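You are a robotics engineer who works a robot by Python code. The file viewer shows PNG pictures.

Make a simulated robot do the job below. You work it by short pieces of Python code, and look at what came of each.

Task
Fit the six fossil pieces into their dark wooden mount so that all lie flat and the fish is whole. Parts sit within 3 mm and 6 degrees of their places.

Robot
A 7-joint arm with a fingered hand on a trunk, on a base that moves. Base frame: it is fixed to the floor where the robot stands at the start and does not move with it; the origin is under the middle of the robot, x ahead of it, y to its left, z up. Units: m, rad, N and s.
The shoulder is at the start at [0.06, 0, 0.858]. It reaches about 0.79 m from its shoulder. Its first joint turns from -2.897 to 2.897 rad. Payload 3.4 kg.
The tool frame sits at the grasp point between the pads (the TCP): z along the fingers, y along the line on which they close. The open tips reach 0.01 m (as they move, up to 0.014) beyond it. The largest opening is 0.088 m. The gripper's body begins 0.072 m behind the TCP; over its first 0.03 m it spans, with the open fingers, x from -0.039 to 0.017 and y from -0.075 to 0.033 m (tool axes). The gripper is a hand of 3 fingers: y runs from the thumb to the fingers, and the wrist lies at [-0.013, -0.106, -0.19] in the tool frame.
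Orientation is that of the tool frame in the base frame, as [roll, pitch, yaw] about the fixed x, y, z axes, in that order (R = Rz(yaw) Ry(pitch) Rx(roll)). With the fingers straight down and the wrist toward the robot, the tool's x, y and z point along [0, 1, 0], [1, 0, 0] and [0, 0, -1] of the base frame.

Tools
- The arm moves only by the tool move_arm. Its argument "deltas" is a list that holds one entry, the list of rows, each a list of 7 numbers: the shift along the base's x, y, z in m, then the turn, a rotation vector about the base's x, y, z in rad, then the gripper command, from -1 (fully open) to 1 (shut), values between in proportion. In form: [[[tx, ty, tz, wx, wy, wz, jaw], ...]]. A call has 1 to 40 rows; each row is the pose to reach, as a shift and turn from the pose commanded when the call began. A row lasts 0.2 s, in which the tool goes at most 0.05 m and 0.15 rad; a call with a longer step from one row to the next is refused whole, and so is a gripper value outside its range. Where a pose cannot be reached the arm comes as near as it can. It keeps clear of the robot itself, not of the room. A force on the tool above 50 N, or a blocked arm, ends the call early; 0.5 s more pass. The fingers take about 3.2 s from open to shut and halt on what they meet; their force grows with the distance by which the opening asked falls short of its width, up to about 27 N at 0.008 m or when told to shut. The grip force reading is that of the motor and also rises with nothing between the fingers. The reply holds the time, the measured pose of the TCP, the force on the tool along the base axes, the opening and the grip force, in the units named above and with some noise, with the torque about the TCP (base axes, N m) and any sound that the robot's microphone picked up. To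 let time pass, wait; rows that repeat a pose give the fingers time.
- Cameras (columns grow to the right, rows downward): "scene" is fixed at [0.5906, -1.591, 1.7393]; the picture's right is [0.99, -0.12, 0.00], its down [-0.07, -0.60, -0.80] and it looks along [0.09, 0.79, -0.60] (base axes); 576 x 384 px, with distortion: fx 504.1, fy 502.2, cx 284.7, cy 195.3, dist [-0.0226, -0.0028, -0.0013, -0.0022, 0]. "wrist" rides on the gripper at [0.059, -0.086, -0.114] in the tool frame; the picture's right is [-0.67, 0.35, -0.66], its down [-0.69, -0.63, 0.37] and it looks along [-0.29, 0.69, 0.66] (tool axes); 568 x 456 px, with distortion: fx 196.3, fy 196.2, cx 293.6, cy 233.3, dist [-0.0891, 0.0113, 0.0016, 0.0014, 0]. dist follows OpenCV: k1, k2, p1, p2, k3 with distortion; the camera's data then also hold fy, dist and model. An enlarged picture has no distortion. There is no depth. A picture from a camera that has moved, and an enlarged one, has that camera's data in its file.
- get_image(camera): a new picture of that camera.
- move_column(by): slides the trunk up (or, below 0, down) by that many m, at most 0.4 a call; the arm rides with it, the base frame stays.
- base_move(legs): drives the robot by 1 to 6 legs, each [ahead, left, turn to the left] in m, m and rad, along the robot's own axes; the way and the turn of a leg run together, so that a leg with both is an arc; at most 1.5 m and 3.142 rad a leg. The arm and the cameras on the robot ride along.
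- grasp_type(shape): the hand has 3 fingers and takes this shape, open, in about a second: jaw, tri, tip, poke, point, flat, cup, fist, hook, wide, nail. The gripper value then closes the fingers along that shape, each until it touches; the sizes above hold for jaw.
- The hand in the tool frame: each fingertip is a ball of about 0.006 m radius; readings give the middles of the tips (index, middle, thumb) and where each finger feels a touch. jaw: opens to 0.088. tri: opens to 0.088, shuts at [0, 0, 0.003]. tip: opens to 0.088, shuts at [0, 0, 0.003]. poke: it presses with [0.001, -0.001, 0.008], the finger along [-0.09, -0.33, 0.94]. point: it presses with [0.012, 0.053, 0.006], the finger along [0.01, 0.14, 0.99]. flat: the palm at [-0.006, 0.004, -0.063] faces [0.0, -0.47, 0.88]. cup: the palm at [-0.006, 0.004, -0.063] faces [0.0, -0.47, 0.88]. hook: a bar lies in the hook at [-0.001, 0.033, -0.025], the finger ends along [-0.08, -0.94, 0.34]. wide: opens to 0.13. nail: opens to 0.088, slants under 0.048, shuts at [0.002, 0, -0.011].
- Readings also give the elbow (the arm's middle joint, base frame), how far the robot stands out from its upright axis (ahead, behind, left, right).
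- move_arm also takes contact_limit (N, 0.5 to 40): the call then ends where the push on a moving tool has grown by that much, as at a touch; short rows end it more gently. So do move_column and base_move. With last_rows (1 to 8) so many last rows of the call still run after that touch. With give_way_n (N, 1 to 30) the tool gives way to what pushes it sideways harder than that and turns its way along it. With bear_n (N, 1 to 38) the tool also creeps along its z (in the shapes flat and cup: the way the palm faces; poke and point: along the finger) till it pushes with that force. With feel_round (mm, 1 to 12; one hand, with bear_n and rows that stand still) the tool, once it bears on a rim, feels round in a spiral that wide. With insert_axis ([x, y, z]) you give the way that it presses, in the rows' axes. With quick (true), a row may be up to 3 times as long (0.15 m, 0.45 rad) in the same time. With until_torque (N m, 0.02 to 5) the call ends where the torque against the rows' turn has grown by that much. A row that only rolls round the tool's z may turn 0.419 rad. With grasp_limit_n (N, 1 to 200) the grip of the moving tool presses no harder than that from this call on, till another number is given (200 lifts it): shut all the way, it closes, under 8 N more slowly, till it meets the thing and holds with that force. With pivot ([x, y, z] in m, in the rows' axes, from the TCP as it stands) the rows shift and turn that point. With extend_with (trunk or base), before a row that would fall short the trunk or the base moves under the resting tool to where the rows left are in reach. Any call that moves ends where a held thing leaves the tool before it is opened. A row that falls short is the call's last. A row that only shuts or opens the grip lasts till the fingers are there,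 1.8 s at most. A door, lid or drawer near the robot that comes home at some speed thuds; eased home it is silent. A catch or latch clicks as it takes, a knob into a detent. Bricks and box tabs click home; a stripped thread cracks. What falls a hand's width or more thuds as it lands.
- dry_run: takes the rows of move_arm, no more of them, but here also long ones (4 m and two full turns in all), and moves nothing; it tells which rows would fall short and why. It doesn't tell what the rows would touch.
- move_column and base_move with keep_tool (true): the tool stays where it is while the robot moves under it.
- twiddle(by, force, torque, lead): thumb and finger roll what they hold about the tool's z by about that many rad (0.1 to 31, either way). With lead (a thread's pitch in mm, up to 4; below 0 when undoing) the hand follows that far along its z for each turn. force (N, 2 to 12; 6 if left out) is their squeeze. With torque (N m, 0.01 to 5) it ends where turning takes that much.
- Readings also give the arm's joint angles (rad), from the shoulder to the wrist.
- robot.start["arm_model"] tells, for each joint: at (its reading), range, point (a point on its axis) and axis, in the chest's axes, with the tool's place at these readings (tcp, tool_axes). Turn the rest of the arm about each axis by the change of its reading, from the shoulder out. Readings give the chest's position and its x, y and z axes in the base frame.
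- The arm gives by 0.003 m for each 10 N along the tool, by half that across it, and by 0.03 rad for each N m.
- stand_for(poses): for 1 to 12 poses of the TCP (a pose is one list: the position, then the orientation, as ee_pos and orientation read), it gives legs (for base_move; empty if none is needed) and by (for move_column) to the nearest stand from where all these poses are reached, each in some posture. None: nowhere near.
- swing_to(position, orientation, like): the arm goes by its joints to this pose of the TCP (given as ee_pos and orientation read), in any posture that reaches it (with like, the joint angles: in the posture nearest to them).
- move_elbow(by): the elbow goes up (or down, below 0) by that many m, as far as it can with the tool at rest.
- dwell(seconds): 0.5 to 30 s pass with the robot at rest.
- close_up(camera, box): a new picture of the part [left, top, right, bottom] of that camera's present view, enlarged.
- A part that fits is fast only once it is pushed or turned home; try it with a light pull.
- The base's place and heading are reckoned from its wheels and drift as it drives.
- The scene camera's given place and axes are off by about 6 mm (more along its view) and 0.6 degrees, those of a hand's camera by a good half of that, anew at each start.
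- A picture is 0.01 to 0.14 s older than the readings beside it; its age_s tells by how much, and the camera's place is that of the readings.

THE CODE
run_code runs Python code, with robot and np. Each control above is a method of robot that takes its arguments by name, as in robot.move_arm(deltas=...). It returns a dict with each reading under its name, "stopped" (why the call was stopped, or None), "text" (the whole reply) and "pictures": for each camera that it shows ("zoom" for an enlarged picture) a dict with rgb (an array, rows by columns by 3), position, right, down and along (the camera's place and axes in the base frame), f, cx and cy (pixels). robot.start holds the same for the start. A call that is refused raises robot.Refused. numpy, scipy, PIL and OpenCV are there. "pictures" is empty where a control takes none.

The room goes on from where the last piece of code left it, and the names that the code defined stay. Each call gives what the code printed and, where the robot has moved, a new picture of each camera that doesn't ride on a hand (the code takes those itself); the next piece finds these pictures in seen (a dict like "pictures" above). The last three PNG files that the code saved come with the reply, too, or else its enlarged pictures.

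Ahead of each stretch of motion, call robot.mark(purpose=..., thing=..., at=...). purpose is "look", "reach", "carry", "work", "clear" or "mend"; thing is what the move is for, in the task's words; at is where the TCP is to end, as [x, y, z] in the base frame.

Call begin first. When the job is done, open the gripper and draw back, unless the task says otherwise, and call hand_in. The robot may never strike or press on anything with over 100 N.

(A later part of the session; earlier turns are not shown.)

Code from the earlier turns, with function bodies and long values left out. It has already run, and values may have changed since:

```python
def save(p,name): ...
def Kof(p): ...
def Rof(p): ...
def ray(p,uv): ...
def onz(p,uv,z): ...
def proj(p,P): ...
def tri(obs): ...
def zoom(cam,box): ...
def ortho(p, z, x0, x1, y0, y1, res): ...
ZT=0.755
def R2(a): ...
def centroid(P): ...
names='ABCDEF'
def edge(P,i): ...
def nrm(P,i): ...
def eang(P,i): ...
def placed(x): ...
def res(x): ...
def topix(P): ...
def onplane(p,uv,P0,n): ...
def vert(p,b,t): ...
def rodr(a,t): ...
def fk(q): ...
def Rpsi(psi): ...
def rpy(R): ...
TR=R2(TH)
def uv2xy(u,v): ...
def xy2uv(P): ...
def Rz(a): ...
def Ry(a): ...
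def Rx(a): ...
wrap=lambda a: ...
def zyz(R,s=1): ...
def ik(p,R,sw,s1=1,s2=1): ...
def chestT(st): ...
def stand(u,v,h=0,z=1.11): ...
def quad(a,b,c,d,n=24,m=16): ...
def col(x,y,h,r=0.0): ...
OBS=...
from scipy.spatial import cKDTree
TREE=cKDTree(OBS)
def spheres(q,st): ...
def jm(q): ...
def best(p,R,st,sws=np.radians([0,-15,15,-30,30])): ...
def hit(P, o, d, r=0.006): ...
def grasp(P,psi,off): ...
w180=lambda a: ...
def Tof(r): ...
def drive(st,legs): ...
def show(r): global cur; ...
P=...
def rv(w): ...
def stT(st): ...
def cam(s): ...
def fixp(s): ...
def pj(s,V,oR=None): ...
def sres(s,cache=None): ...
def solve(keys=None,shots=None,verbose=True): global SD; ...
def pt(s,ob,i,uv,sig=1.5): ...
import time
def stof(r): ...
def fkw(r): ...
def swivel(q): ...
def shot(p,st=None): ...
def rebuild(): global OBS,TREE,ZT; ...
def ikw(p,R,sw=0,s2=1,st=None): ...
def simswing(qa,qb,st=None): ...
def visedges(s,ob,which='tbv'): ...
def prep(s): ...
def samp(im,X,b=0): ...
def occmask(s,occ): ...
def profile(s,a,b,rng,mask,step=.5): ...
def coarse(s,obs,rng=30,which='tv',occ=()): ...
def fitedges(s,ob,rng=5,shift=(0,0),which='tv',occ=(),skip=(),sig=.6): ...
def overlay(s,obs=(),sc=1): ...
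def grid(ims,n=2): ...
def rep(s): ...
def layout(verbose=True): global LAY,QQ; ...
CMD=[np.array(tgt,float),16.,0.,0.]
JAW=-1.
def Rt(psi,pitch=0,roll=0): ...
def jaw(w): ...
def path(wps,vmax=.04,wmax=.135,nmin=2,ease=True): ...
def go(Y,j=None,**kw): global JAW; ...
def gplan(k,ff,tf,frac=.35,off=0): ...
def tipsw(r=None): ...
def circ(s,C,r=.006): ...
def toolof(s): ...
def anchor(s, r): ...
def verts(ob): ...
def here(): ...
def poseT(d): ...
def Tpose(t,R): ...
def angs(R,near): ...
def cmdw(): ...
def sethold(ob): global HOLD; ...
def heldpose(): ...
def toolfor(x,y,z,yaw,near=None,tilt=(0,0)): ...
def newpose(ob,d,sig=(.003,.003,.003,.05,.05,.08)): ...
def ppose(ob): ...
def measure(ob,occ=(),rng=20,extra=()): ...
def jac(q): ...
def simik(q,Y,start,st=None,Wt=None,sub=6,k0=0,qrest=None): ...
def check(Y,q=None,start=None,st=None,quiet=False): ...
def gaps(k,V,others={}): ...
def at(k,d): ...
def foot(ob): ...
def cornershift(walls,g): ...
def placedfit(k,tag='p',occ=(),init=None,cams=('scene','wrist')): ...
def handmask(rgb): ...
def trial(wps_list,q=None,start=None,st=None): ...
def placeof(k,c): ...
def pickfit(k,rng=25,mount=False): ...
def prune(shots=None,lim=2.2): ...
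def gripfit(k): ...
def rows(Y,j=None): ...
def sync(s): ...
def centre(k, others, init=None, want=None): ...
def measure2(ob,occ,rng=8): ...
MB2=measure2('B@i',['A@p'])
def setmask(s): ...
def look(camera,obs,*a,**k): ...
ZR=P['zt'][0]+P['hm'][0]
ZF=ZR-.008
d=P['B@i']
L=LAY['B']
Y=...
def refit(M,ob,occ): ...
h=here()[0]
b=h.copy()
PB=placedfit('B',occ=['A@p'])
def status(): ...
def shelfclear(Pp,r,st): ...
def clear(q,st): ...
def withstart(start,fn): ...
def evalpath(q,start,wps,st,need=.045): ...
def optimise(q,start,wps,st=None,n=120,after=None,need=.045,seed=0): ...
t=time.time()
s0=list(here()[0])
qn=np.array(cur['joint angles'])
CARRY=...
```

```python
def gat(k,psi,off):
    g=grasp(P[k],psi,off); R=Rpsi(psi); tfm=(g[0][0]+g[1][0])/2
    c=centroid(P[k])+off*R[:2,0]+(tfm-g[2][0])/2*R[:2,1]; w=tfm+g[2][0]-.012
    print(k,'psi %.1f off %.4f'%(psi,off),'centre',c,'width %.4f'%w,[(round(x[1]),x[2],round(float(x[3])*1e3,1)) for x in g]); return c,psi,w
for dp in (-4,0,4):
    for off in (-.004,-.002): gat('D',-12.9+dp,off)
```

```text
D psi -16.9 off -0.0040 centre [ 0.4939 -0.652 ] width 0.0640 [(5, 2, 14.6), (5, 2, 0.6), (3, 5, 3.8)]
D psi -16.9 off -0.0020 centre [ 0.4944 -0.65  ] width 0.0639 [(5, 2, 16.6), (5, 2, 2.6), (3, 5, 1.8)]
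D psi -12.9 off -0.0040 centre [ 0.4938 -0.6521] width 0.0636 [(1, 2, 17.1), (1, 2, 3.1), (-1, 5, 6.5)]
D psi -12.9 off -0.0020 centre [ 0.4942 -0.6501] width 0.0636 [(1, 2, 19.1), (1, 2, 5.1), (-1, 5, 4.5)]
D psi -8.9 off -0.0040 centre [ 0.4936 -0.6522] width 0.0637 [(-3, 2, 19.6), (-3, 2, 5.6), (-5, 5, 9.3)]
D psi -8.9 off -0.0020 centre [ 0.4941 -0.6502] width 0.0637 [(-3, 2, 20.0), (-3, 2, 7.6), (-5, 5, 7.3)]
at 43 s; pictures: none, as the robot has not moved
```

```python
c,psi,w=gat('D',-9,-.002); CARRY=False
W,q=optimise(qn,s0,[[.70,.03,1.0,95],[.62,-.4,1.16,(95+psi)/2],[*c,1.0,psi],[*c,.82,psi]],n=150,need=.06)
Y=path(W,vmax=.047,wmax=.145); qs,cl=check(Y); print(np.round(Y,3)); dr=robot.dry_run(deltas=rows(Y))['text']; print(dr)
```

```text
D psi -9.0 off -0.0020 centre [ 0.4941 -0.6502] width 0.0637 [(-3, 2, 20.1), (-3, 2, 7.5), (-5, 5, 7.3)]
cost 1.14 rows 24 minclear 0.062 jm 0.54 swivel -34..-6 end -34 [ 1.01  1.03 -0.69  1.72 -1.5  -1.08  0.84]
24 rows; swivel [-6, -8, -9, -10, -11, -12, -12, -13, -14, -15, -15, -16, -17, -18, -19, -20, -20, -21, -22, -24, -27, -30, -33, -34]
 clear [79, 85, 88, 87, 82, 76, 72, 69, 69, 69, 71, 73, 74, 82, 91, 95, 92, 82, 77, 65, 62, 83, 105, 108] jm 0.54 minq4 1.60 maxdq 0.13 end [ 1.01  1.03 -0.69  1.72 -1.5  -1.08  0.84] tcp clear 0.067
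[[  0.678   0.044   0.85   98.109  -0.298  -0.958]
 [  0.695   0.021   0.871 102.161  -0.208  -0.666]
 [  0.709  -0.016   0.894 103.302  -0.124  -0.399]
 [  0.719  -0.057   0.915 101.336  -0.07   -0.223]
 [  0.726  -0.098   0.933  97.417  -0.035  -0.112]
 [  0.729  -0.14    0.949  92.293  -0.014  -0.046]
 [  0.731  -0.181   0.963  86.429  -0.004  -0.011]
 [  0.732  -0.221   0.976  80.097  -0.     -0.   ]
 [  0.732  -0.26    0.987  73.467   0.      0.   ]
 [  0.73   -0.298   0.996  66.609   0.      0.   ]
 [  0.725  -0.335   1.003  59.529   0.      0.   ]
 [  0.719  -0.371   1.007  52.248   0.      0.   ]
 [  0.71   -0.405   1.008  44.799   0.      0.   ]
 [  0.698  -0.437   1.006  37.222   0.      0.   ]
 [  0.683  -0.466   0.999  29.571   0.      0.   ]
 [  0.665  -0.492   0.989  21.902   0.      0.   ]
 [  0.644  -0.513   0.975  14.283   0.      0.   ]
 [  0.621  -0.532   0.957   6.794   0.      0.   ]
 [  0.596  -0.55    0.936  -0.402   0.      0.   ]
 [  0.569  -0.57    0.912  -6.961   0.      0.   ]
 [  0.542  -0.594   0.886 -12.043   0.      0.   ]
 [  0.517  -0.619   0.856 -13.963   0.      0.   ]
 [  0.5    -0.64    0.831 -11.64    0.      0.   ]
 [  0.494  -0.65    0.82   -9.      0.      0.   ]]
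every row is in reach
fingertips at the last pose, as now bent (base frame): [[0.532, -0.651, 0.816], [0.53, -0.666, 0.817], [0.453, -0.644, 0.817]]
at 43 s; pictures: scene
```

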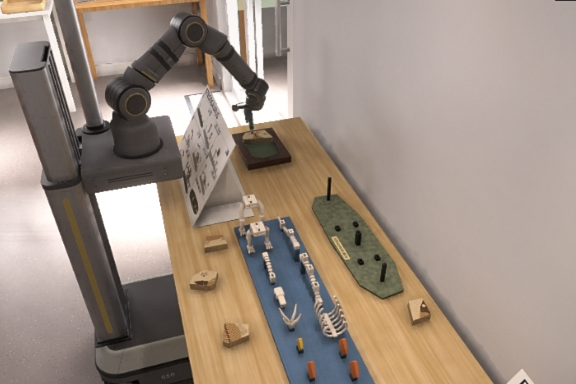

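```python
robot.mark(purpose='reach',thing='fossil piece with the lower jaw',at=[float(c[0]),float(c[1]),0.778])
go(Y,np.linspace(JAW,jaw(.080),len(Y)))
sD=pickfit('D',30); solve(verbose=False); fitedges(sD,'D',2.5,(0,0),'tv'); solve(verbose=False); rep(sD); prune(); solve(verbose=False)
save(overlay(sD,sc=2),'a.png'); Wd=robot.get_image(camera='wrist')['pictures']['wrist']; save(Wd,'b.png'); print(toolof(sD)[0],CMD); gat('D',-9,-.002)
for k in ('sc','wc','zt','hm',sD['id']): print(k,P[k],SD[k])
print(np.round(np.linalg.norm(np.roll(P['D'],-1,0)-P['D'],axis=1)*1e3,1))
```

```text
time_s: 48.7
ee_pos: [0.4944, -0.6498, 0.819]
orientation: [-3.141, 0.0, 1.409]
ft_force: [-0.3, 0.2, 0.3]
moment: [0.01, -0.02, 0.01]
gripper_width: 0.0807
grasp_force: 0.1
shape: jaw
fingertips: [[0.0045, 0.0462, 0.0025], [-0.0107, 0.0455, 0.0034], [-0.0002, -0.0458, 0.0021]]
joint angles: [1.0, 1.038, -0.695, 1.723, -1.489, -1.082, 0.836]
elbow: [0.4587, -0.4299, 1.2214]
joints allow a turn about the tool's z of: [4.189, -4.887]
trunk travel left (down, up): [-0.587, 0.003]
robot x, y, heading: [0.2597, -0.2488, 0.175]
stands out: [0.277, 0.277, 0.265, 0.477]
chest position: [0.2572, -0.2476, 1.1136]
chest axes: [[0.9852, 0.1714, 0.0007], [-0.1714, 0.9852, 0.0004], [-0.0006, -0.0005, 1.0]]
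err mm [ 0.3  0.4 -1. ] deg [ 0.01  0.03 -0.27] swivel -35 clear 0.107
shift [-4. -2.]
D 0 1 [-0.3 -0.2]; D 1 2 [-0.2 -0.4]; D 2 3 [-0.3  0.4]; D 4 5 [-0.6 -1.7]; D 5 0 [1.  0.2]; D 5 11 [0.2 0.2]; 
[ 0.4939 -0.6502  0.8195] [array([ 0.4941, -0.6502,  0.82  ]), np.float64(-9.0), np.float64(0.0), np.float64(0.0)]
D psi -9.0 off -0.0020 centre [ 0.4943 -0.65  ] width 0.0637 [(-4, 2, 20.0), (-4, 2, 7.4), (-5, 5, 6.7)]
sc [ 0.0036  0.0004 -0.0055  0.0037  0.0043  0.0109] [0.0017 0.0013 0.0018 0.0007 0.001  0.0007]
wc [-0.0029 -0.0016 -0.0047  0.0047  0.     -0.0088] [0.0003 0.0002 0.0003 0.001  0.001  0.001 ]
zt [0.7612] [0.0004]
hm [0.0259] [0.0002]
n0.4184_-0.5778_0.9324 [ 0.0005 -0.0007 -0.0001 -0.0002  0.0025 -0.0007] [0.0004 0.0004 0.0004 0.0017 0.0016 0.0017]
[53.  15.  41.4 36.8 39.5 25.5]
at 49 s; pictures: scene, a.png, b.png
```

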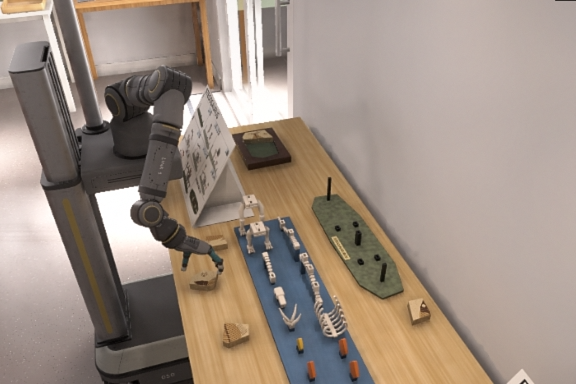

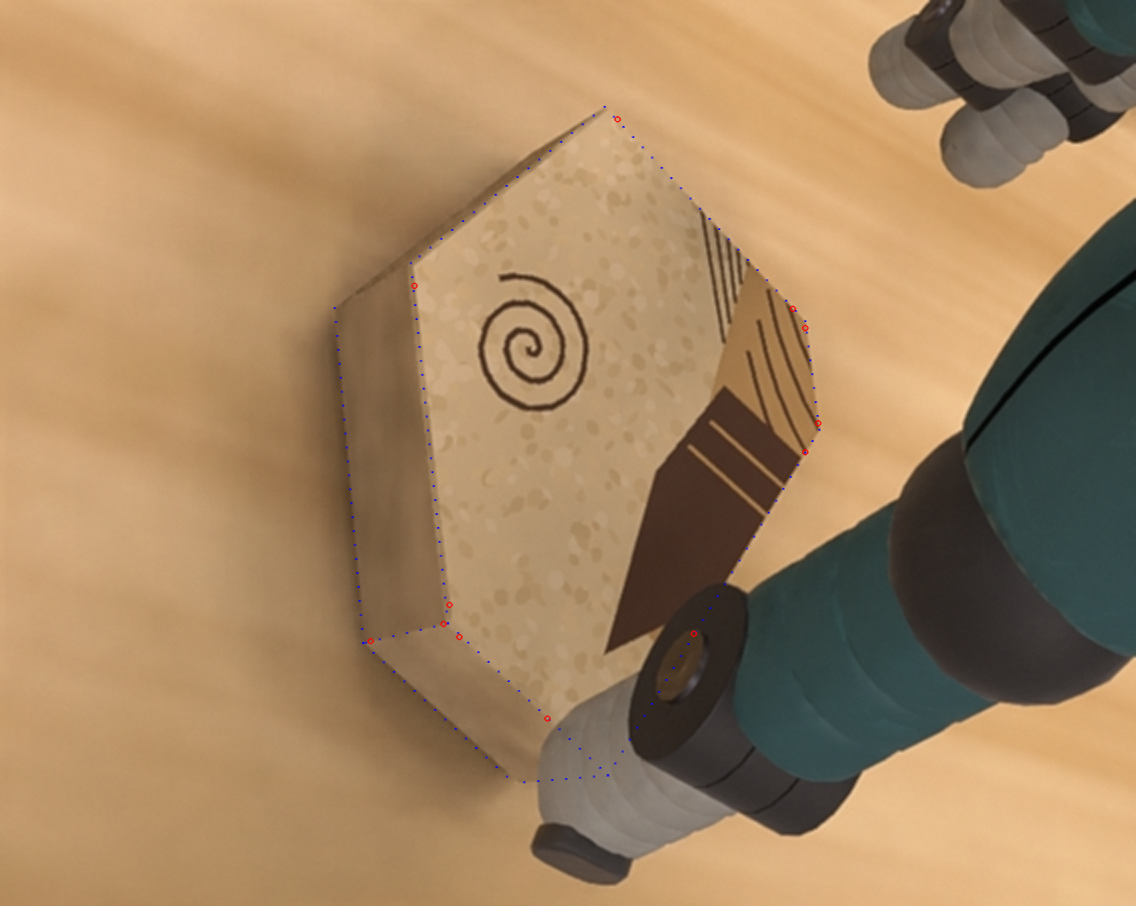

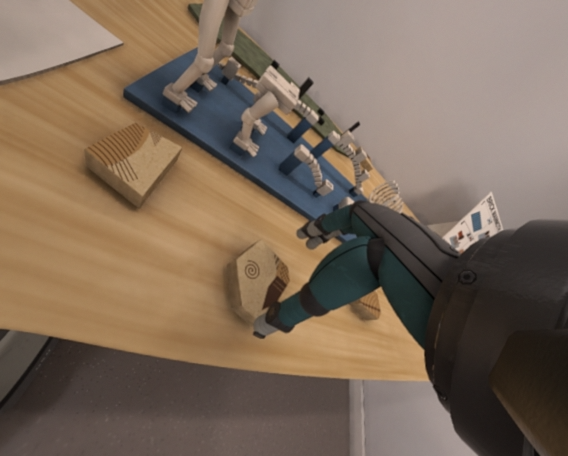

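```python
sC0=look('wrist',['C'],1.3); sh=coarse(sC0,['C'],20,'t'); print(sh); fitedges(sC0,'C',5,sh,'t')
sg=shot(zoom('wrist',[400,170,510,260])); 
solve(verbose=False); rep(sC0); save(grid([overlay(sC0),sg['p']['rgb']]),'b.png')
c,psi,w=gat('D',-9,-.002); sync(sD)
Y=path([[*c,.7785,psi]],vmax=.016); Y=np.vstack([Y,Y[-1:]])
go(Y,np.r_[[JAW]*(len(Y)-1),1.],grasp_limit_n=10)
GD=gripfit('D'); sync(GD[0]); sethold('D@g')
```

```text
[2. 3.]
C 0 1 [-0.   0.1]; C 1 2 [-0.   0.6]; C 2 3 [-0.1 -0.1]; C 3 0 [0.5 0.1]; 
D psi -9.0 off -0.0020 centre [ 0.4939 -0.6502] width 0.0638 [(-4, 2, 20.0), (-4, 2, 7.4), (-5, 5, 6.8)]
time_s: 51.9
ee_pos: [0.4951, -0.6482, 0.7802]
orientation: [-3.141, 0.0, 1.409]
ft_force: [0.1, 0.8, 0.3]
moment: [0.0, 0.01, -0.01]
gripper_width: 0.0616
grasp_force: 9.8
shape: jaw
fingertips: [[0.0049, 0.036, 0.0031], [-0.0095, 0.0363, 0.003], [0.0007, -0.0365, 0.0031]]
touch: [[0.0049, 0.0328, 0.0042], [-0.009, 0.032, 0.0027], [-0.0002, -0.0311, 0.003]]
joint angles: [1.045, 1.148, -0.639, 1.656, -1.421, -1.056, 0.78]
elbow: [0.4604, -0.4401, 1.1968]
joints allow a turn about the tool's z of: [4.014, -4.887]
trunk travel left (down, up): [-0.587, 0.003]
robot x, y, heading: [0.2598, -0.2488, 0.175]
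stands out: [0.277, 0.277, 0.265, 0.477]
chest position: [0.2572, -0.2476, 1.1136]
chest axes: [[0.9852, 0.1715, 0.0006], [-0.1715, 0.9852, 0.0004], [-0.0006, -0.0005, 1.0]]
err mm [1.2 2.  1.7] deg [ 0.01  0.03 -0.27] swivel -35 clear 0.105
rms per shot [1.3, 1.5]
D@g [ 0.4973 -0.6477  0.761 ] [-0.16  0.11  0.3 ] sd [0.23 0.34 0.33] [0.18 0.24 0.24]
[ 0.4965 -0.6486] tool [ 0.4938 -0.6498  0.7792]
at 52 s; pictures: scene, b.png, a.png
```

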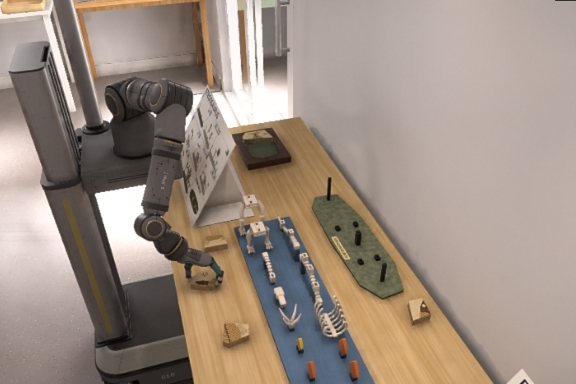

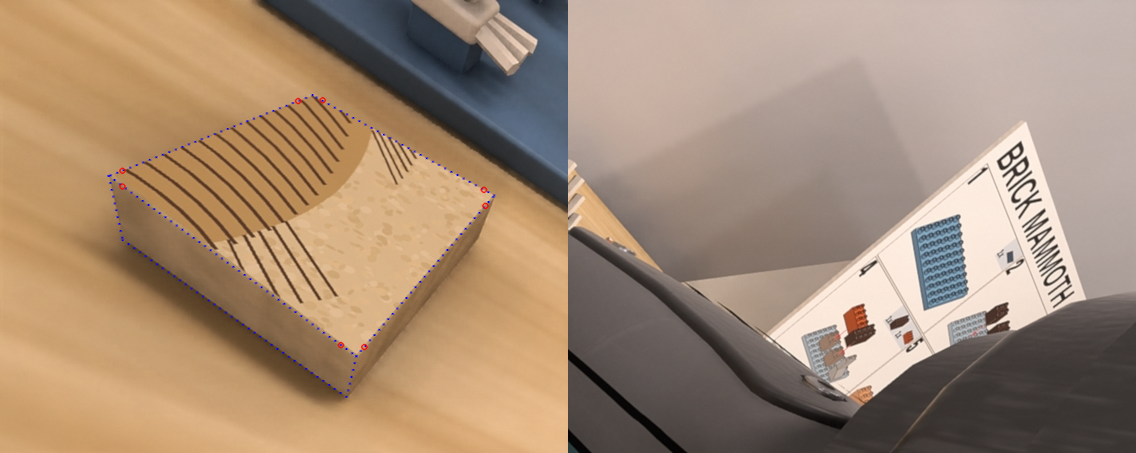

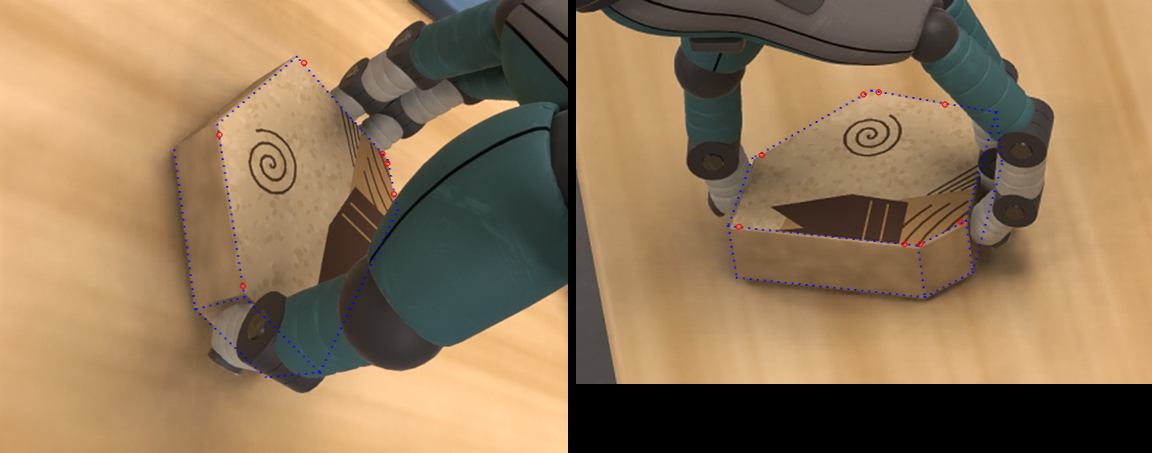

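```python
layout(False); L=LAY['D']; e=toolfor(L[0]+.0015,L[1]+.002,ZR+.008,L[2],115); print(np.round(e,4)); CARRY=True
h=here()[0]
W,q=optimise(cur['joint angles'],list(h),[[h[0],h[1],.95,h[3]],[.68,-.5,1.06,30],[.75,-.12,.98,100],[e[0],e[1],.87,*e[3:]],e],n=0)
W0_=W.copy()
def optimise2(wps,fixed=(0,-2),**k):
    # as optimise, but the listed control points keep their x, y and angle (straight lift and descent)
    st=k.get('st') or stof(cur); rs=np.random.RandomState(0); W=np.array([(list(w)+[0,0])[:6] for w in wps],float); q=np.array(k.get('q',cur['joint angles']),float); start=k.get('start',list(here()[0])); n=k.get('n',150); after=k.get('after')
    M=np.ones((len(W),6)); M[:,4:]=0; M[-1]=0
    for i in fixed: M[i]=0
    def f(W):
        c,Y,qs,cl=evalpath(q,start,W,st,k.get('need',.055))
        return c+(after(qs[-1],Y[-1]) if after else 0),Y,qs,cl
    b=f(W)
    for i in range(n):
        W2=W+rs.randn(*W.shape)*[.03,.03,.03,14,0,0]*(1.15-i/n)*M*(rs.rand(len(W),1)<.7)
        try: r=f(W2)
        except Exception: continue
        if r[0]<b[0]: b,W=r,W2
    c,Y,qs,cl=b; print('cost %.2f rows %d minclear %.3f jm %.2f swivel %d..%d end %d'%(c,len(Y),cl.min(),min(map(jm,qs)),np.degrees(min(map(swivel,qs))),np.degrees(max(map(swivel,qs))),np.degrees(swivel(qs[-1]))),np.round(qs[-1],2))
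    return W,qs[-1]
W,q=optimise2([[h[0],h[1],.86,h[3]],[.62,-.58,1.04,15],[.76,-.3,1.02,70],[e[0],e[1],.88,*e[3:]],e])
Y=path(W,vmax=.045,wmax=.14); qs,cl=check(Y); print(np.round(Y[:,:4],3)); dr=robot.dry_run(deltas=rows(Y))['text']; print(dr)
if cl.min()>.045 and dr.startswith('every'):
    robot.mark(purpose='carry',thing='fossil piece with the lower jaw',at=[float(e[0]),float(e[1]),0.799]); go(Y)
    MD=measure2('D@h',['A@p','B@p'],14)
    for s in MD: rep(s)
```

```text
[  0.6975  -0.0585   0.8132 114.6467  -0.0838  -0.1788]
cost 1.20 rows 25 minclear 0.046 jm 0.65 swivel -34..-11 end -11 [-0.21  0.99 -0.24  1.54 -2.14 -1.08  0.68]
cost 1.10 rows 23 minclear 0.055 jm 0.70 swivel -34..-11 end -11 [-0.21  0.99 -0.24  1.54 -2.14 -1.08  0.68]
24 rows; swivel [-35, -34, -32, -30, -28, -26, -24, -23, -21, -21, -20, -20, -20, -20, -19, -18, -17, -16, -15, -14, -13, -12, -12, -12]
 clear [105, 102, 82, 66, 57, 60, 59, 54, 60, 62, 68, 57, 57, 64, 71, 76, 78, 78, 78, 80, 85, 96, 84, 78] jm 0.70 minq4 1.54 maxdq 0.11 end [-0.21  0.99 -0.24  1.54 -2.15 -1.08  0.68] tcp clear 0.078
[[  0.495  -0.649   0.796  -8.763]
 [  0.502  -0.642   0.83   -6.962]
 [  0.518  -0.626   0.866  -2.9  ]
 [  0.538  -0.607   0.896   2.221]
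 [  0.56   -0.586   0.921   7.849]
 [  0.583  -0.563   0.943  13.733]
 [  0.607  -0.539   0.962  19.645]
 [  0.632  -0.512   0.977  25.493]
 [  0.658  -0.484   0.987  31.201]
 [  0.685  -0.454   0.991  36.667]
 [  0.712  -0.423   0.99   41.773]
 [  0.738  -0.391   0.983  46.453]
 [  0.758  -0.357   0.974  51.674]
 [  0.771  -0.322   0.964  57.678]
 [  0.776  -0.287   0.954  64.15 ]
 [  0.775  -0.254   0.943  70.855]
 [  0.768  -0.222   0.933  77.658]
 [  0.757  -0.191   0.923  84.49 ]
 [  0.744  -0.161   0.913  91.306]
 [  0.73   -0.131   0.9    98.053]
 [  0.717  -0.102   0.884 104.645]
 [  0.705  -0.076   0.859 110.753]
 [  0.698  -0.061   0.83  114.162]
 [  0.697  -0.058   0.813 114.647]]
every row is in reach
fingertips at the last pose, as now bent (base frame): [[0.678, -0.028, 0.809], [0.69, -0.022, 0.81], [0.712, -0.092, 0.81]]
time_s: 57.7
ee_pos: [0.698, -0.0578, 0.8133]
orientation: [3.136, -0.002, -2.709]
ft_force: [-0.2, 1.2, -1.3]
moment: [0.01, 0.0, -0.01]
gripper_width: 0.0591
grasp_force: 9.9
shape: jaw
fingertips: [[0.0049, 0.036, 0.0031], [-0.009, 0.0357, 0.0029], [0.0007, -0.0365, 0.0031]]
touch: [[0.0051, 0.0321, 0.0039], [-0.0082, 0.0318, 0.0026], [-0.0006, -0.0318, 0.0029]]
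joint angles: [-0.216, 0.991, -0.251, 1.531, -2.138, -1.091, 0.674]
elbow: [0.5342, -0.1539, 1.2285]
joints allow a turn about the tool's z of: [5.061, -4.363]
trunk travel left (down, up): [-0.587, 0.003]
robot x, y, heading: [0.2598, -0.2488, 0.175]
stands out: [0.561, 0.277, 0.265, 0.269]
chest position: [0.257, -0.2467, 1.1124]
chest axes: [[0.9852, 0.1715, -0.0001], [-0.1715, 0.9852, -0.0007], [0.0, 0.0007, 1.0]]
err mm [0.5 0.7 0.1] deg [0.24 0.04 0.14] swivel -12 clear 0.080
shift [1. 3.]
shift [1. 0.]
rms per shot [1.06, 1.12, 0.68]
D@h [ 0.6942 -0.0571  0.7957] [  0.57  -0.44 125.01] sd [0.1  0.28 0.22] [0.19 0.22 0.2 ]
expected [ 0.6937 -0.0566  0.795 ] [  0.     0.   123.95]
[('wall2', [1.07, 1.11]), ('wall1', [2.43, 2.9]), ('wall0', [2.05, 2.83])]
M 0 1 [ 0.1 -0.2]; M 1 2 [-0.  -0.7]; M 2 3 [-0.8  0. ]; M 3 4 [0.4 0.4]; O 0 1 [-0.2  0.5]; O 1 2 [1.2 1.2]; O 2 3 [-0.  -0.2]; D@h 1 2 [-0.6  0.1]; D@h 2 3 [ 1.9 -0.6]; D@h 4 5 [-0.2  0.9]; D@h 10 11 [-1.2 -1. ]; D@h 5 11 [ 0.1 -0.1]; B@p 3 4 [0.1 0.2]; 
O 0 1 [-0.   0.4]; O 1 2 [-1.  -1.9]; O 2 3 [-0.1 -0.4]; M 1 2 [-0.1  0.1]; M 2 3 [-0.1 -0.3]; M 3 4 [-0.  -0.2]; B@p 1 2 [0.4 0.5]; B@p 5 0 [0.8 2.1]; 

D@h 0 6 [-0.4 -0.3]; D@h 2 3 [-0.1  0.1]; D@h 3 4 [ 1.3 -0.7]; D@h 9 10 [-0.6  0.1]; D@h 3 9 [-0.2 -0.2]; D@h 4 5 [-0.4 -0.1]; D@h 10 11 [0.4 0.8]; D@h 4 10 [0.1 0.3]; D@h 11 6 [-0.3 -1. ]; D@h 5 11 [0.2 0.3];
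at 58 s; pictures: scene, a.png
```

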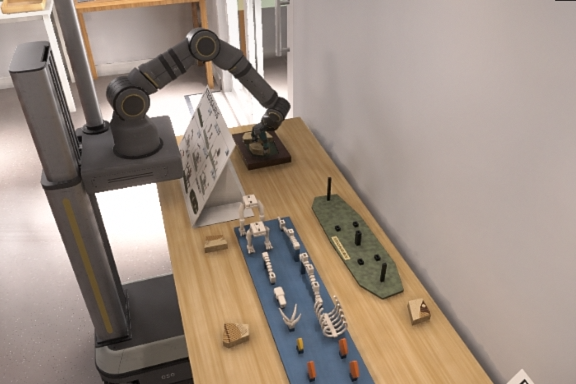

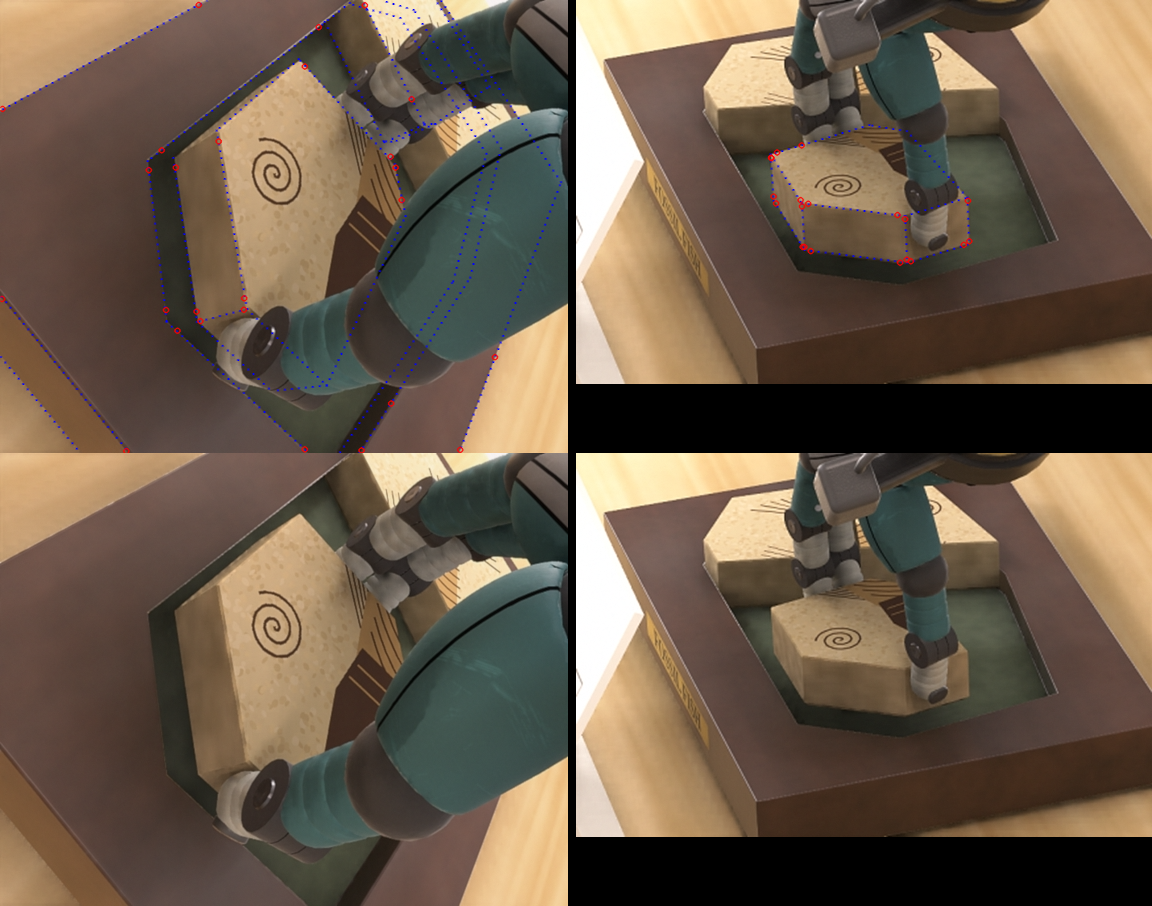

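```python
prune(); solve(verbose=False); layout(False); ZR=P['zt'][0]+P['hm'][0]; ZF=ZR-.008; ppose('D@h'); sync(MD[0]); sethold('D@h')
L=LAY['D']; print(L,gaps('D',at('D',L)))
Y=np.array([toolfor(L[0]+dx,L[1]+dy,z,L[2],tilt=P['D@h'][3:5]*.4) for dx,dy,z in [(.0012,.0018,ZR+.005),(.001,.0018,ZR+.001),(.001,.0018,ZR-.002),(.0005,.001,ZR-.0035),(0,.0003,ZR-.0045),(-.0002,-.0002,ZR-.0053),(-.0002,-.0002,ZR-.006)]]); print(np.round(Y,4))
go(Y,contact_limit=2.5)
MD2=measure2('D@d',['A@p','B@p'],6); print(ZR,ZF)
```

```text
D@h [ 0.6943 -0.0572  0.7958] [  0.75  -0.54 125.03] sd [0.2  0.36 0.38] [0.22 0.25 0.3 ]
[ 0.6923 -0.0585  2.1611] [('wall2', [0.55, -0.01]), ('wall1', [0.96, 0.48]), ('wall0', [0.42, 0.47])]
[[  0.6978  -0.0573   0.8091 113.4382   0.1808  -0.6636]
 [  0.6976  -0.0573   0.8051 113.4382   0.1808  -0.6636]
 [  0.6976  -0.0573   0.8021 113.4382   0.1808  -0.6636]
 [  0.6971  -0.0581   0.8006 113.4382   0.1808  -0.6636]
 [  0.6966  -0.0588   0.7996 113.4382   0.1808  -0.6636]
 [  0.6964  -0.0593   0.7988 113.4382   0.1808  -0.6636]
 [  0.6964  -0.0593   0.7981 113.4382   0.1808  -0.6636]]
time_s: 59.5
ee_pos: [0.6952, -0.0601, 0.7984]
orientation: [-3.138, -0.008, -2.727]
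ft_force: [-0.3, 0.7, -0.6]
moment: [0.0, 0.05, -0.01]
gripper_width: 0.0593
grasp_force: 10.3
shape: jaw
fingertips: [[0.0049, 0.036, 0.0031], [-0.009, 0.0357, 0.0029], [0.0007, -0.0365, 0.0031]]
touch: [[0.0052, 0.0321, 0.0041], [-0.008, 0.0321, 0.0031], [-0.0018, -0.0321, 0.0024]]
joint angles: [-0.215, 1.025, -0.246, 1.529, -2.119, -1.061, 0.661]
elbow: [0.5415, -0.1559, 1.22]
joints allow a turn about the tool's z of: [4.887, -4.363]
trunk travel left (down, up): [-0.587, 0.003]
robot x, y, heading: [0.2598, -0.2488, 0.175]
stands out: [0.558, 0.277, 0.265, 0.269]
chest position: [0.257, -0.2467, 1.1124]
chest axes: [[0.9852, 0.1715, -0.0001], [-0.1715, 0.9852, -0.0007], [0.0, 0.0007, 1.0]]
err mm [-1.2 -0.8  0.3] deg [ 0.06 -0.2   0.32] swivel -12 clear 0.072
shift [-1.  5.]
shift [1. 2.]
rms per shot [0.86, 0.65, 0.58]
D@d [ 0.6925 -0.0593  0.7806] [ -0.2   -0.52 124.18] sd [0.11 0.34 0.28] [0.21 0.25 0.21]
expected [ 0.6921 -0.0587  0.7811] [  0.3   -0.22 123.82]
[('wall2', [-0.26, -0.66]), ('wall1', [0.19, -0.05]), ('wall0', [0.27, 0.55])]
0.787107323183852 0.779107323183852
at 60 s; pictures: scene, a.png
```

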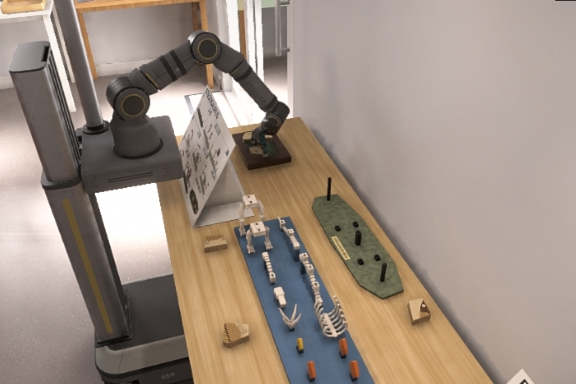

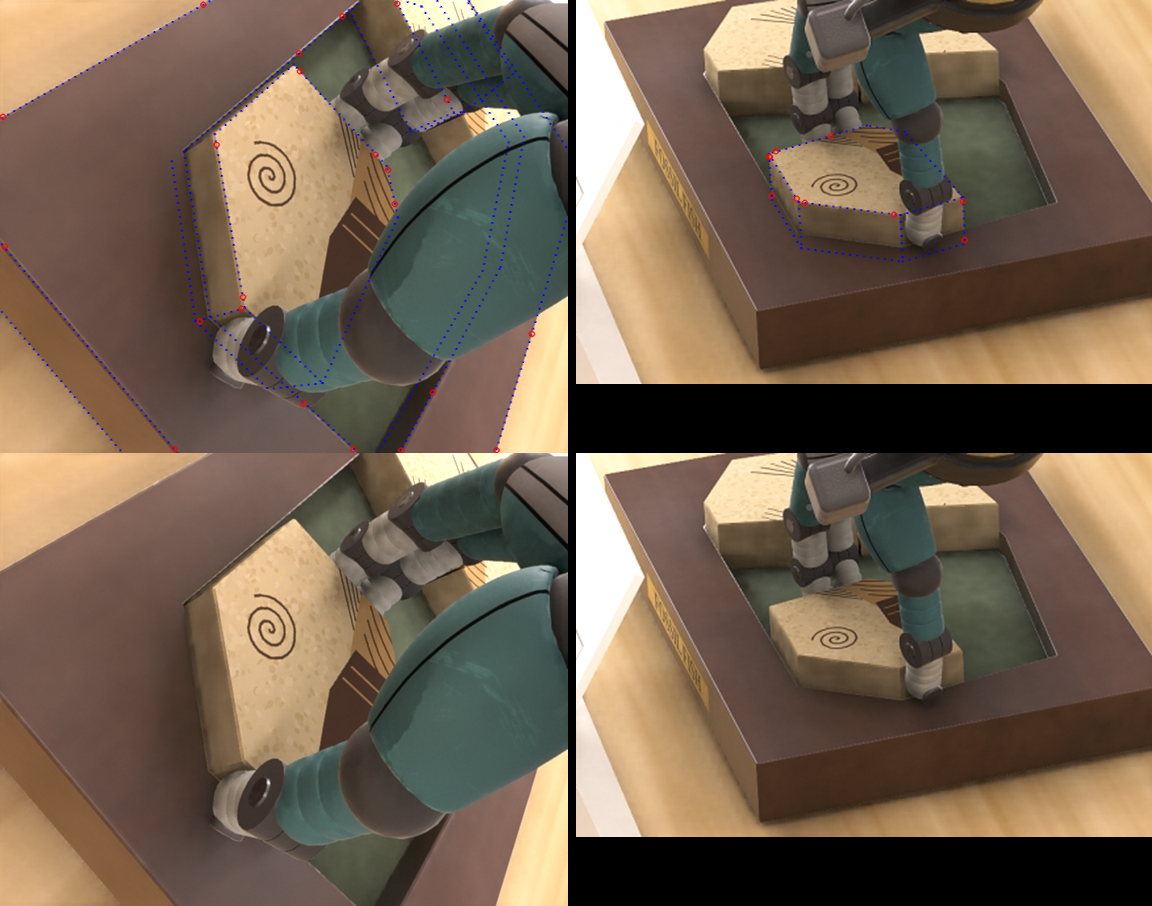

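```python
robot.mark(purpose='clear',thing='fossil piece with the lower jaw',at=[float(CMD[0][0]),float(CMD[0][1]),0.845])
h=here()[0]; b=h.copy(); b[2]=.845
go(here(),jaw(.075)); go(path([b],vmax=.025))
PD=placedfit('D',occ=['A@p','B@p']); prune(PD); solve(verbose=False); layout(False); status()
for s in PD: rep(s)
sc2=shot(zoom('scene',[490,340,556,384])); save(sc2['p']['rgb'],'b.png')
```

```text
time_s: 60.7
ee_pos: [0.6961, -0.0596, 0.7991]
orientation: [-3.138, -0.008, -2.727]
ft_force: [-0.4, 0.2, 0.6]
mean force: [-0.41, 0.47, -0.49]
moment: [-0.02, -0.01, 0.0]
gripper_width: 0.0743
grasp_force: 0.2
shape: jaw
fingertips: [[0.0052, 0.0431, 0.0027], [-0.0093, 0.0434, 0.0036], [-0.0001, -0.0437, 0.0016]]
joint angles: [-0.213, 1.023, -0.246, 1.531, -2.119, -1.061, 0.661]
elbow: [0.54, -0.1558, 1.2203]
joints allow a turn about the tool's z of: [4.887, -4.363]
trunk travel left (down, up): [-0.587, 0.003]
robot x, y, heading: [0.2598, -0.2488, 0.175]
stands out: [0.558, 0.277, 0.265, 0.269]
chest position: [0.257, -0.2468, 1.1124]
chest axes: [[0.9852, 0.1714, 0.0], [-0.1714, 0.9852, -0.0007], [-0.0001, 0.0007, 1.0]]
err mm [-0.3 -0.3  1. ] deg [ 0.06 -0.2   0.32] swivel -12 clear 0.072
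time_s: 62.0
ee_pos: [0.6947, -0.0583, 0.8453]
orientation: [-3.139, -0.004, -2.73]
ft_force: [0.0, -0.6, -0.4]
moment: [0.0, 0.0, -0.02]
gripper_width: 0.0744
grasp_force: 0.1
shape: jaw
fingertips: [[0.0052, 0.0431, 0.0027], [-0.0088, 0.0441, 0.0028], [-0.0001, -0.0437, 0.0016]]
joint angles: [-0.243, 0.892, -0.281, 1.593, -2.155, -1.114, 0.719]
elbow: [0.5278, -0.1575, 1.2526]
joints allow a turn about the tool's z of: [5.061, -4.363]
trunk travel left (down, up): [-0.587, 0.003]
robot x, y, heading: [0.2598, -0.2488, 0.175]
stands out: [0.557, 0.277, 0.265, 0.269]
chest position: [0.2569, -0.2468, 1.1124]
chest axes: [[0.9852, 0.1714, 0.0], [-0.1714, 0.9852, -0.0007], [-0.0001, 0.0007, 1.0]]
err mm [-1.7  1.   0.3] deg [ 0.2  -0.39  0.15] swivel -13 clear 0.086
rms per shot [2.91, 1.18, 0.55]
D@p [ 0.6922 -0.0589] off mm [-0.1  -0.38] deg 0.53
A off mm [ 0.28 -0.21] deg 0.08 [('wall5', [0.79, 0.9]), ('wall4', [0.04, 0.27]), ('B', [1.2, 1.27])]
B off mm [-0.02 -1.06] deg -0.19 [('wall0', [0.09, 0.23]), ('wall6', [0.47, 0.78]), ('wall5', [1.6, 1.43]), ('A', [1.26, 1.2])]
D off mm [-0.1  -0.27] deg 0.49 [('wall2', [0.28, -0.02]), ('wall1', [0.54, 0.36]), ('wall0', [-0.03, 0.45])]
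D@p 1 2 [0.3 0. ]; D@p 2 3 [-0.4 -0. ]; D@p 3 4 [0.  0.1]; D@p 4 5 [0.2 0.1]; D@p 5 0 [ 0.8 -0.2]; 
D@p 0 1 [-0.9 -0.4]; D@p 1 2 [0.1 0.5]; D@p 2 3 [-0.4  0.1]; D@p 4 5 [-0.4 -1. ]; D@p 5 0 [ 0.8 -0.2]; 
O 0 1 [-0.   0.1]; O 1 2 [0.5 0.7]; O 2 3 [-0.1 -0.2]; O 3 0 [-0.1 -0.1]; M 0 1 [-0.4 -0.3]; M 2 3 [-0.4 -0.8];
at 62 s; pictures: scene, a.png, b.png
```

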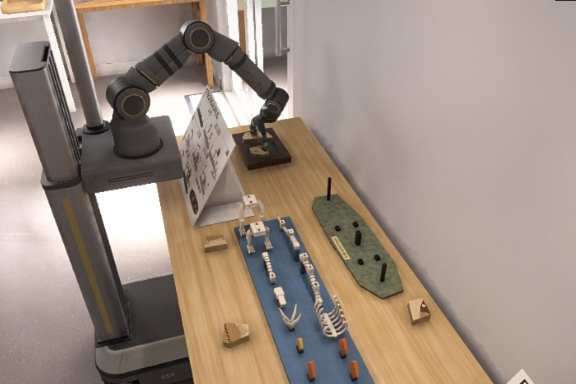

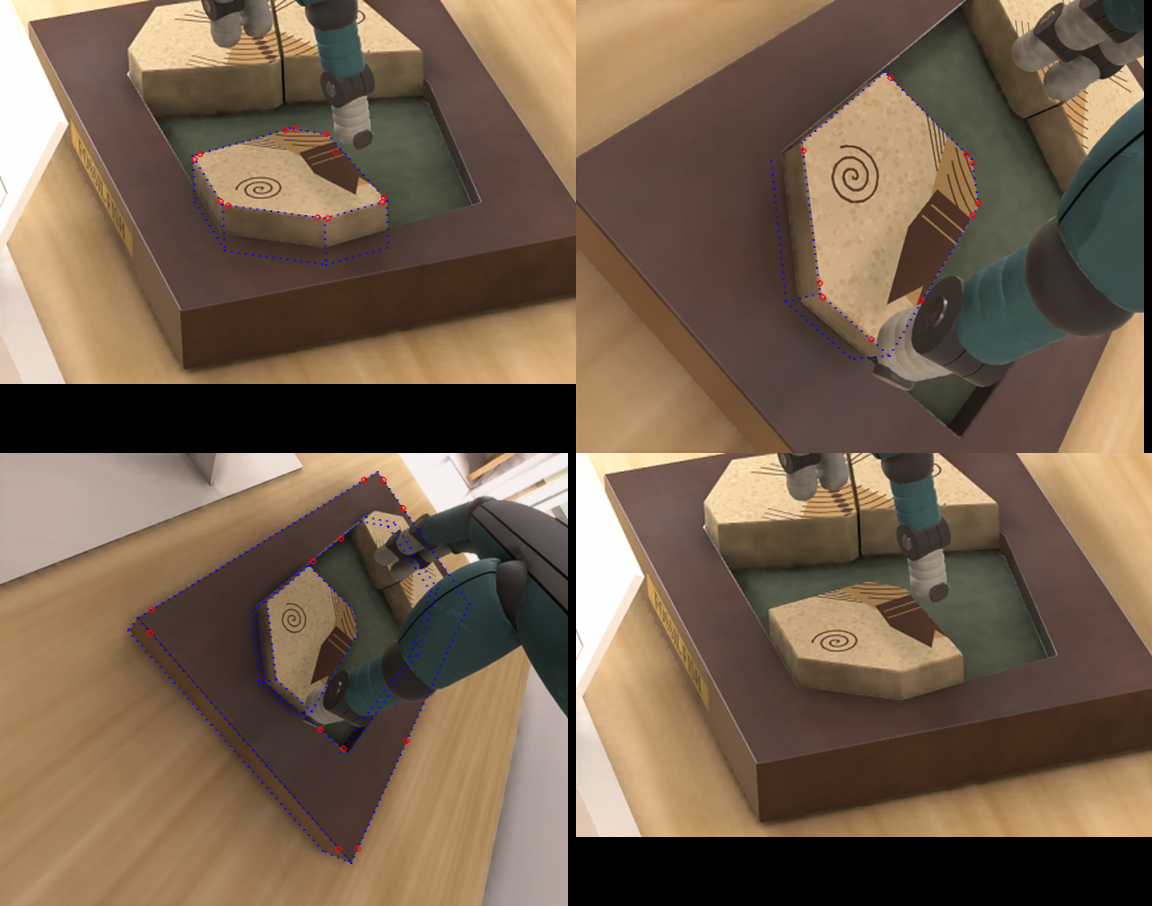

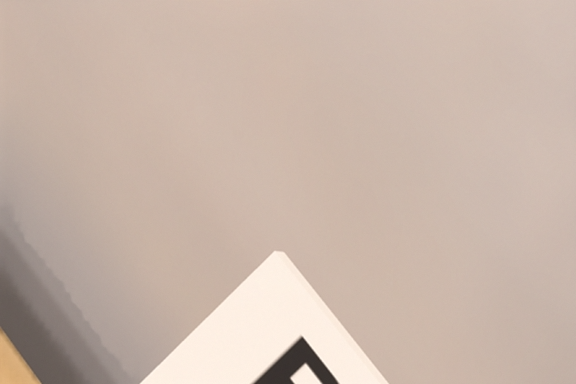

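```python
T2,e_=tri([(fixp(sg),(456,121)),(fixp(sc2),(280,251))]); print(T2,xy2uv(T2),e_)
ud=np.r_[TR[:,0],0]; vd=np.r_[TR[:,1],0]; hh=T2[2]-ZT
print('edge pt',xy2uv(onplane(fixp(sg),(203,333),T2,vd)),onplane(fixp(sg),(203,333),T2,vd)[2])
_rebuild=rebuild
def rebuild():
    global OBS,TREE
    _rebuild(); B2=T2-ud*hh*.6-[0,0,hh]
    OBS=np.vstack([OBS,quad(B2,B2-.42*vd,T2-.42*vd,T2,30,24)]); TREE=cKDTree(OBS)
rebuild()
for k in 'CEF': print(k,xy2uv(centroid(P[k])))
print('sign',xy2uv(P['pt_t1']),xy2uv(P['pt_t2']),xy2uv(P['pt_b2']),'robot',xy2uv(np.array(cur['chest position'])))
for ff,tf in ((2,0),(0,2),(1,3)):
    c,psi,w=gplan('F',ff,tf,.4,0); pp=placeof('F',c); psp=psi+w180(np.degrees(LAY['F'][2]))
    for roll in {2:(0,-8,-14),0:(0,-8,-14),1:(0,)}[ff]:
        for u,v in ((-.08,-1.0),(-.08,-1.12),(-.02,-.9),(-.02,-1.0),(-.02,-1.12)):
            S=stand(u,v,0,1.112); q=ikw([*c,.778],Rt(psi,0,roll),-10,-1,S)
            print('  roll',roll,(u,v),None if q is None else (np.round(q,2),round(clear(q,S),3)))
        for v in (-.37,-.46):
            S=stand(-.08,v,0,1.112); q=ikw([*pp,.798],Rt(psp,0,roll),0,1,S); print('    place',v,round(psp),None if q is None else (np.round(q,2),round(clear(q,S),3)))
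```

```text
[ 1.0357 -1.1658  1.0249] [ 0.5239 -1.4031] [np.float64(0.0005198795055873685), np.float64(0.0005198795055871402)]
edge pt [ 0.4211 -1.4031] 0.8483806924356081
C [ 0.1397 -0.6613]
E [ 0.1227 -0.9922]
F [ 0.5673 -1.0626]
sign [ 0.2402 -0.1439] [ 0.2398 -0.5622] [ 0.0909 -0.5633] robot [-0.0798 -0.3607]
F psi 100.0 centre [ 1.0178 -0.8215] width 0.0553 [(-3, 2, np.float64(6.9)), (-3, 2, np.float64(16.6)), (5, 0, np.float64(20.8))]
  roll 0 (-0.08, -1.0) None
  roll 0 (-0.08, -1.12) None
  roll 0 (-0.02, -0.9) None
  roll 0 (-0.02, -1.0) None
  roll 0 (-0.02, -1.12) (array([ 0.02,  1.46, -0.17,  0.7 , -2.25, -1.2 ,  1.1 ]), np.float64(0.03))
    place -0.37 -66 (array([-0.49,  1.07,  0.  ,  1.38, -0.75,  1.02,  2.34]), np.float64(0.063))
    place -0.46 -66 (array([-0.65,  1.25,  0.  ,  1.02, -0.63,  1.23,  2.3 ]), np.float64(0.046))
  roll -8 (-0.08, -1.0) None
  roll -8 (-0.08, -1.12) None
  roll -8 (-0.02, -0.9) None
  roll -8 (-0.02, -1.0) None
  roll -8 (-0.02, -1.12) None
    place -0.37 -66 (array([-0.51,  1.01,  0.  ,  1.52, -0.89,  0.9 ,  2.57]), np.float64(0.049))
    place -0.46 -66 (array([-0.67,  1.17,  0.  ,  1.21, -0.74,  1.09,  2.51]), np.float64(0.038))
  roll -14 (-0.08, -1.0) None
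  roll -14 (-0.08, -1.12) None
  roll -14 (-0.02, -0.9) None
  roll -14 (-0.02, -1.0) None
  roll -14 (-0.02, -1.12) None
    place -0.37 -66 (array([-0.52,  0.98,  0.  ,  1.62, -1.03,  0.83,  2.77]), np.float64(0.036))
    place -0.46 -66 (array([-0.68,  1.12,  0.  ,  1.32, -0.84,  1.  ,  2.67]), np.float64(0.027))
F psi -78.5 centre [ 1.0178 -0.8214] width 0.0555 [(3, 0, np.float64(15.0)), (3, 0, np.float64(22.2)), (-5, 2, np.float64(10.9))]
  roll 0 (-0.08, -1.0) None
  roll 0 (-0.08, -1.12) None
  roll 0 (-0.02, -0.9) (array([ 0.01,  1.31, -0.17,  1.  ,  2.51, -0.89, -1.23]), np.float64(0.006))
  roll 0 (-0.02, -1.0) (array([-0.18,  1.3 , -0.17,  1.01,  2.57, -0.99, -1.1 ]), np.float64(0.006))
  roll 0 (-0.02, -1.12) (array([-0.38,  1.43, -0.17,  0.75,  2.67, -1.22, -1.03]), np.float64(0.006))
    place -0.37 -245 (array([-0.05,  1.15,  0.  ,  1.23,  0.74,  1.06, -2.26]), np.float64(0.101))
    place -0.46 -245 (array([-0.23,  1.19,  0.  ,  1.14,  0.79,  1.01, -2.11]), np.float64(0.095))
  roll -8 (-0.08, -1.0) (array([-0.14,  1.52, -0.17,  0.58,  2.57, -1.06, -1.12]), np.float64(0.022))
  roll -8 (-0.08, -1.12) None
  roll -8 (-0.02, -0.9) (array([-0.  ,  1.22, -0.18,  1.2 ,  2.37, -0.7 , -1.  ]), np.float64(0.022))
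  roll -8 (-0.02, -1.0) (array([-0.21,  1.21, -0.18,  1.21,  2.44, -0.81, -0.88]), np.float64(0.022))
  roll -8 (-0.02, -1.12) (array([-0.42,  1.31, -0.17,  1.01,  2.57, -1.02, -0.83]), np.float64(0.022))
    place -0.37 -245 (array([-0.06,  1.26,  0.  ,  1.02,  0.65,  1.23, -2.07]), np.float64(0.08))
    place -0.46 -245 (array([-0.23,  1.32,  0.  ,  0.9 ,  0.7 ,  1.19, -1.92]), np.float64(0.064))
  roll -14 (-0.08, -1.0) (array([-0.16,  1.4 , -0.17,  0.84,  2.47, -0.88, -0.93]), np.float64(0.035))
  roll -14 (-0.08, -1.12) (array([-0.35,  1.6 , -0.17,  0.45,  2.57, -1.17, -0.91]), np.float64(0.035))
  roll -14 (-0.02, -0.9) (array([-0.01,  1.17, -0.18,  1.32,  2.2 , -0.59, -0.77]), np.float64(0.035))
  roll -14 (-0.02, -1.0) (array([-0.22,  1.17, -0.18,  1.33,  2.3 , -0.71, -0.68]), np.float64(0.035))
  roll -14 (-0.02, -1.12) (array([-0.45,  1.25, -0.18,  1.15,  2.46, -0.91, -0.65]), np.float64(0.035))
    place -0.37 -245 (array([-0.07,  1.37,  0.  ,  0.81,  0.6 ,  1.38, -1.94]), np.float64(0.05))
    place -0.46 -245 (array([-0.23,  1.47,  0.  ,  0.62,  0.65,  1.37, -1.77]), np.float64(0.025))
F psi -0.3 centre [ 1.019  -0.8231] width 0.0437 [(5, 1, np.float64(25.0)), (5, 1, np.float64(10.9)), (-7, 3, np.float64(28.3))]
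  roll 0 (-0.08, -1.0) (array([-0.  ,  1.19, -0.18,  1.24, -2.43, -0.1 ,  2.63]), np.float64(0.02))
  roll 0 (-0.08, -1.12) (array([-0.25,  1.2 , -0.18,  1.23,  2.55, -0.14, -2.16]), np.float64(0.02))
  roll 0 (-0.02, -0.9) (array([ 0.21,  1.09, -0.19,  1.47, -1.27, -0.21,  1.27]), np.float64(0.02))
  roll 0 (-0.02, -1.0) (array([-0.03,  1.03, -0.19,  1.6 , -0.49, -0.14,  0.68]), np.float64(0.02))
  roll 0 (-0.02, -1.12) (array([-0.31,  1.04, -0.19,  1.59,  0.95, -0.12, -0.53]), np.float64(0.02))
    place -0.37 -167 None
    place -0.46 -167 None
at 62 s; pictures: none, as the robot has not moved
```

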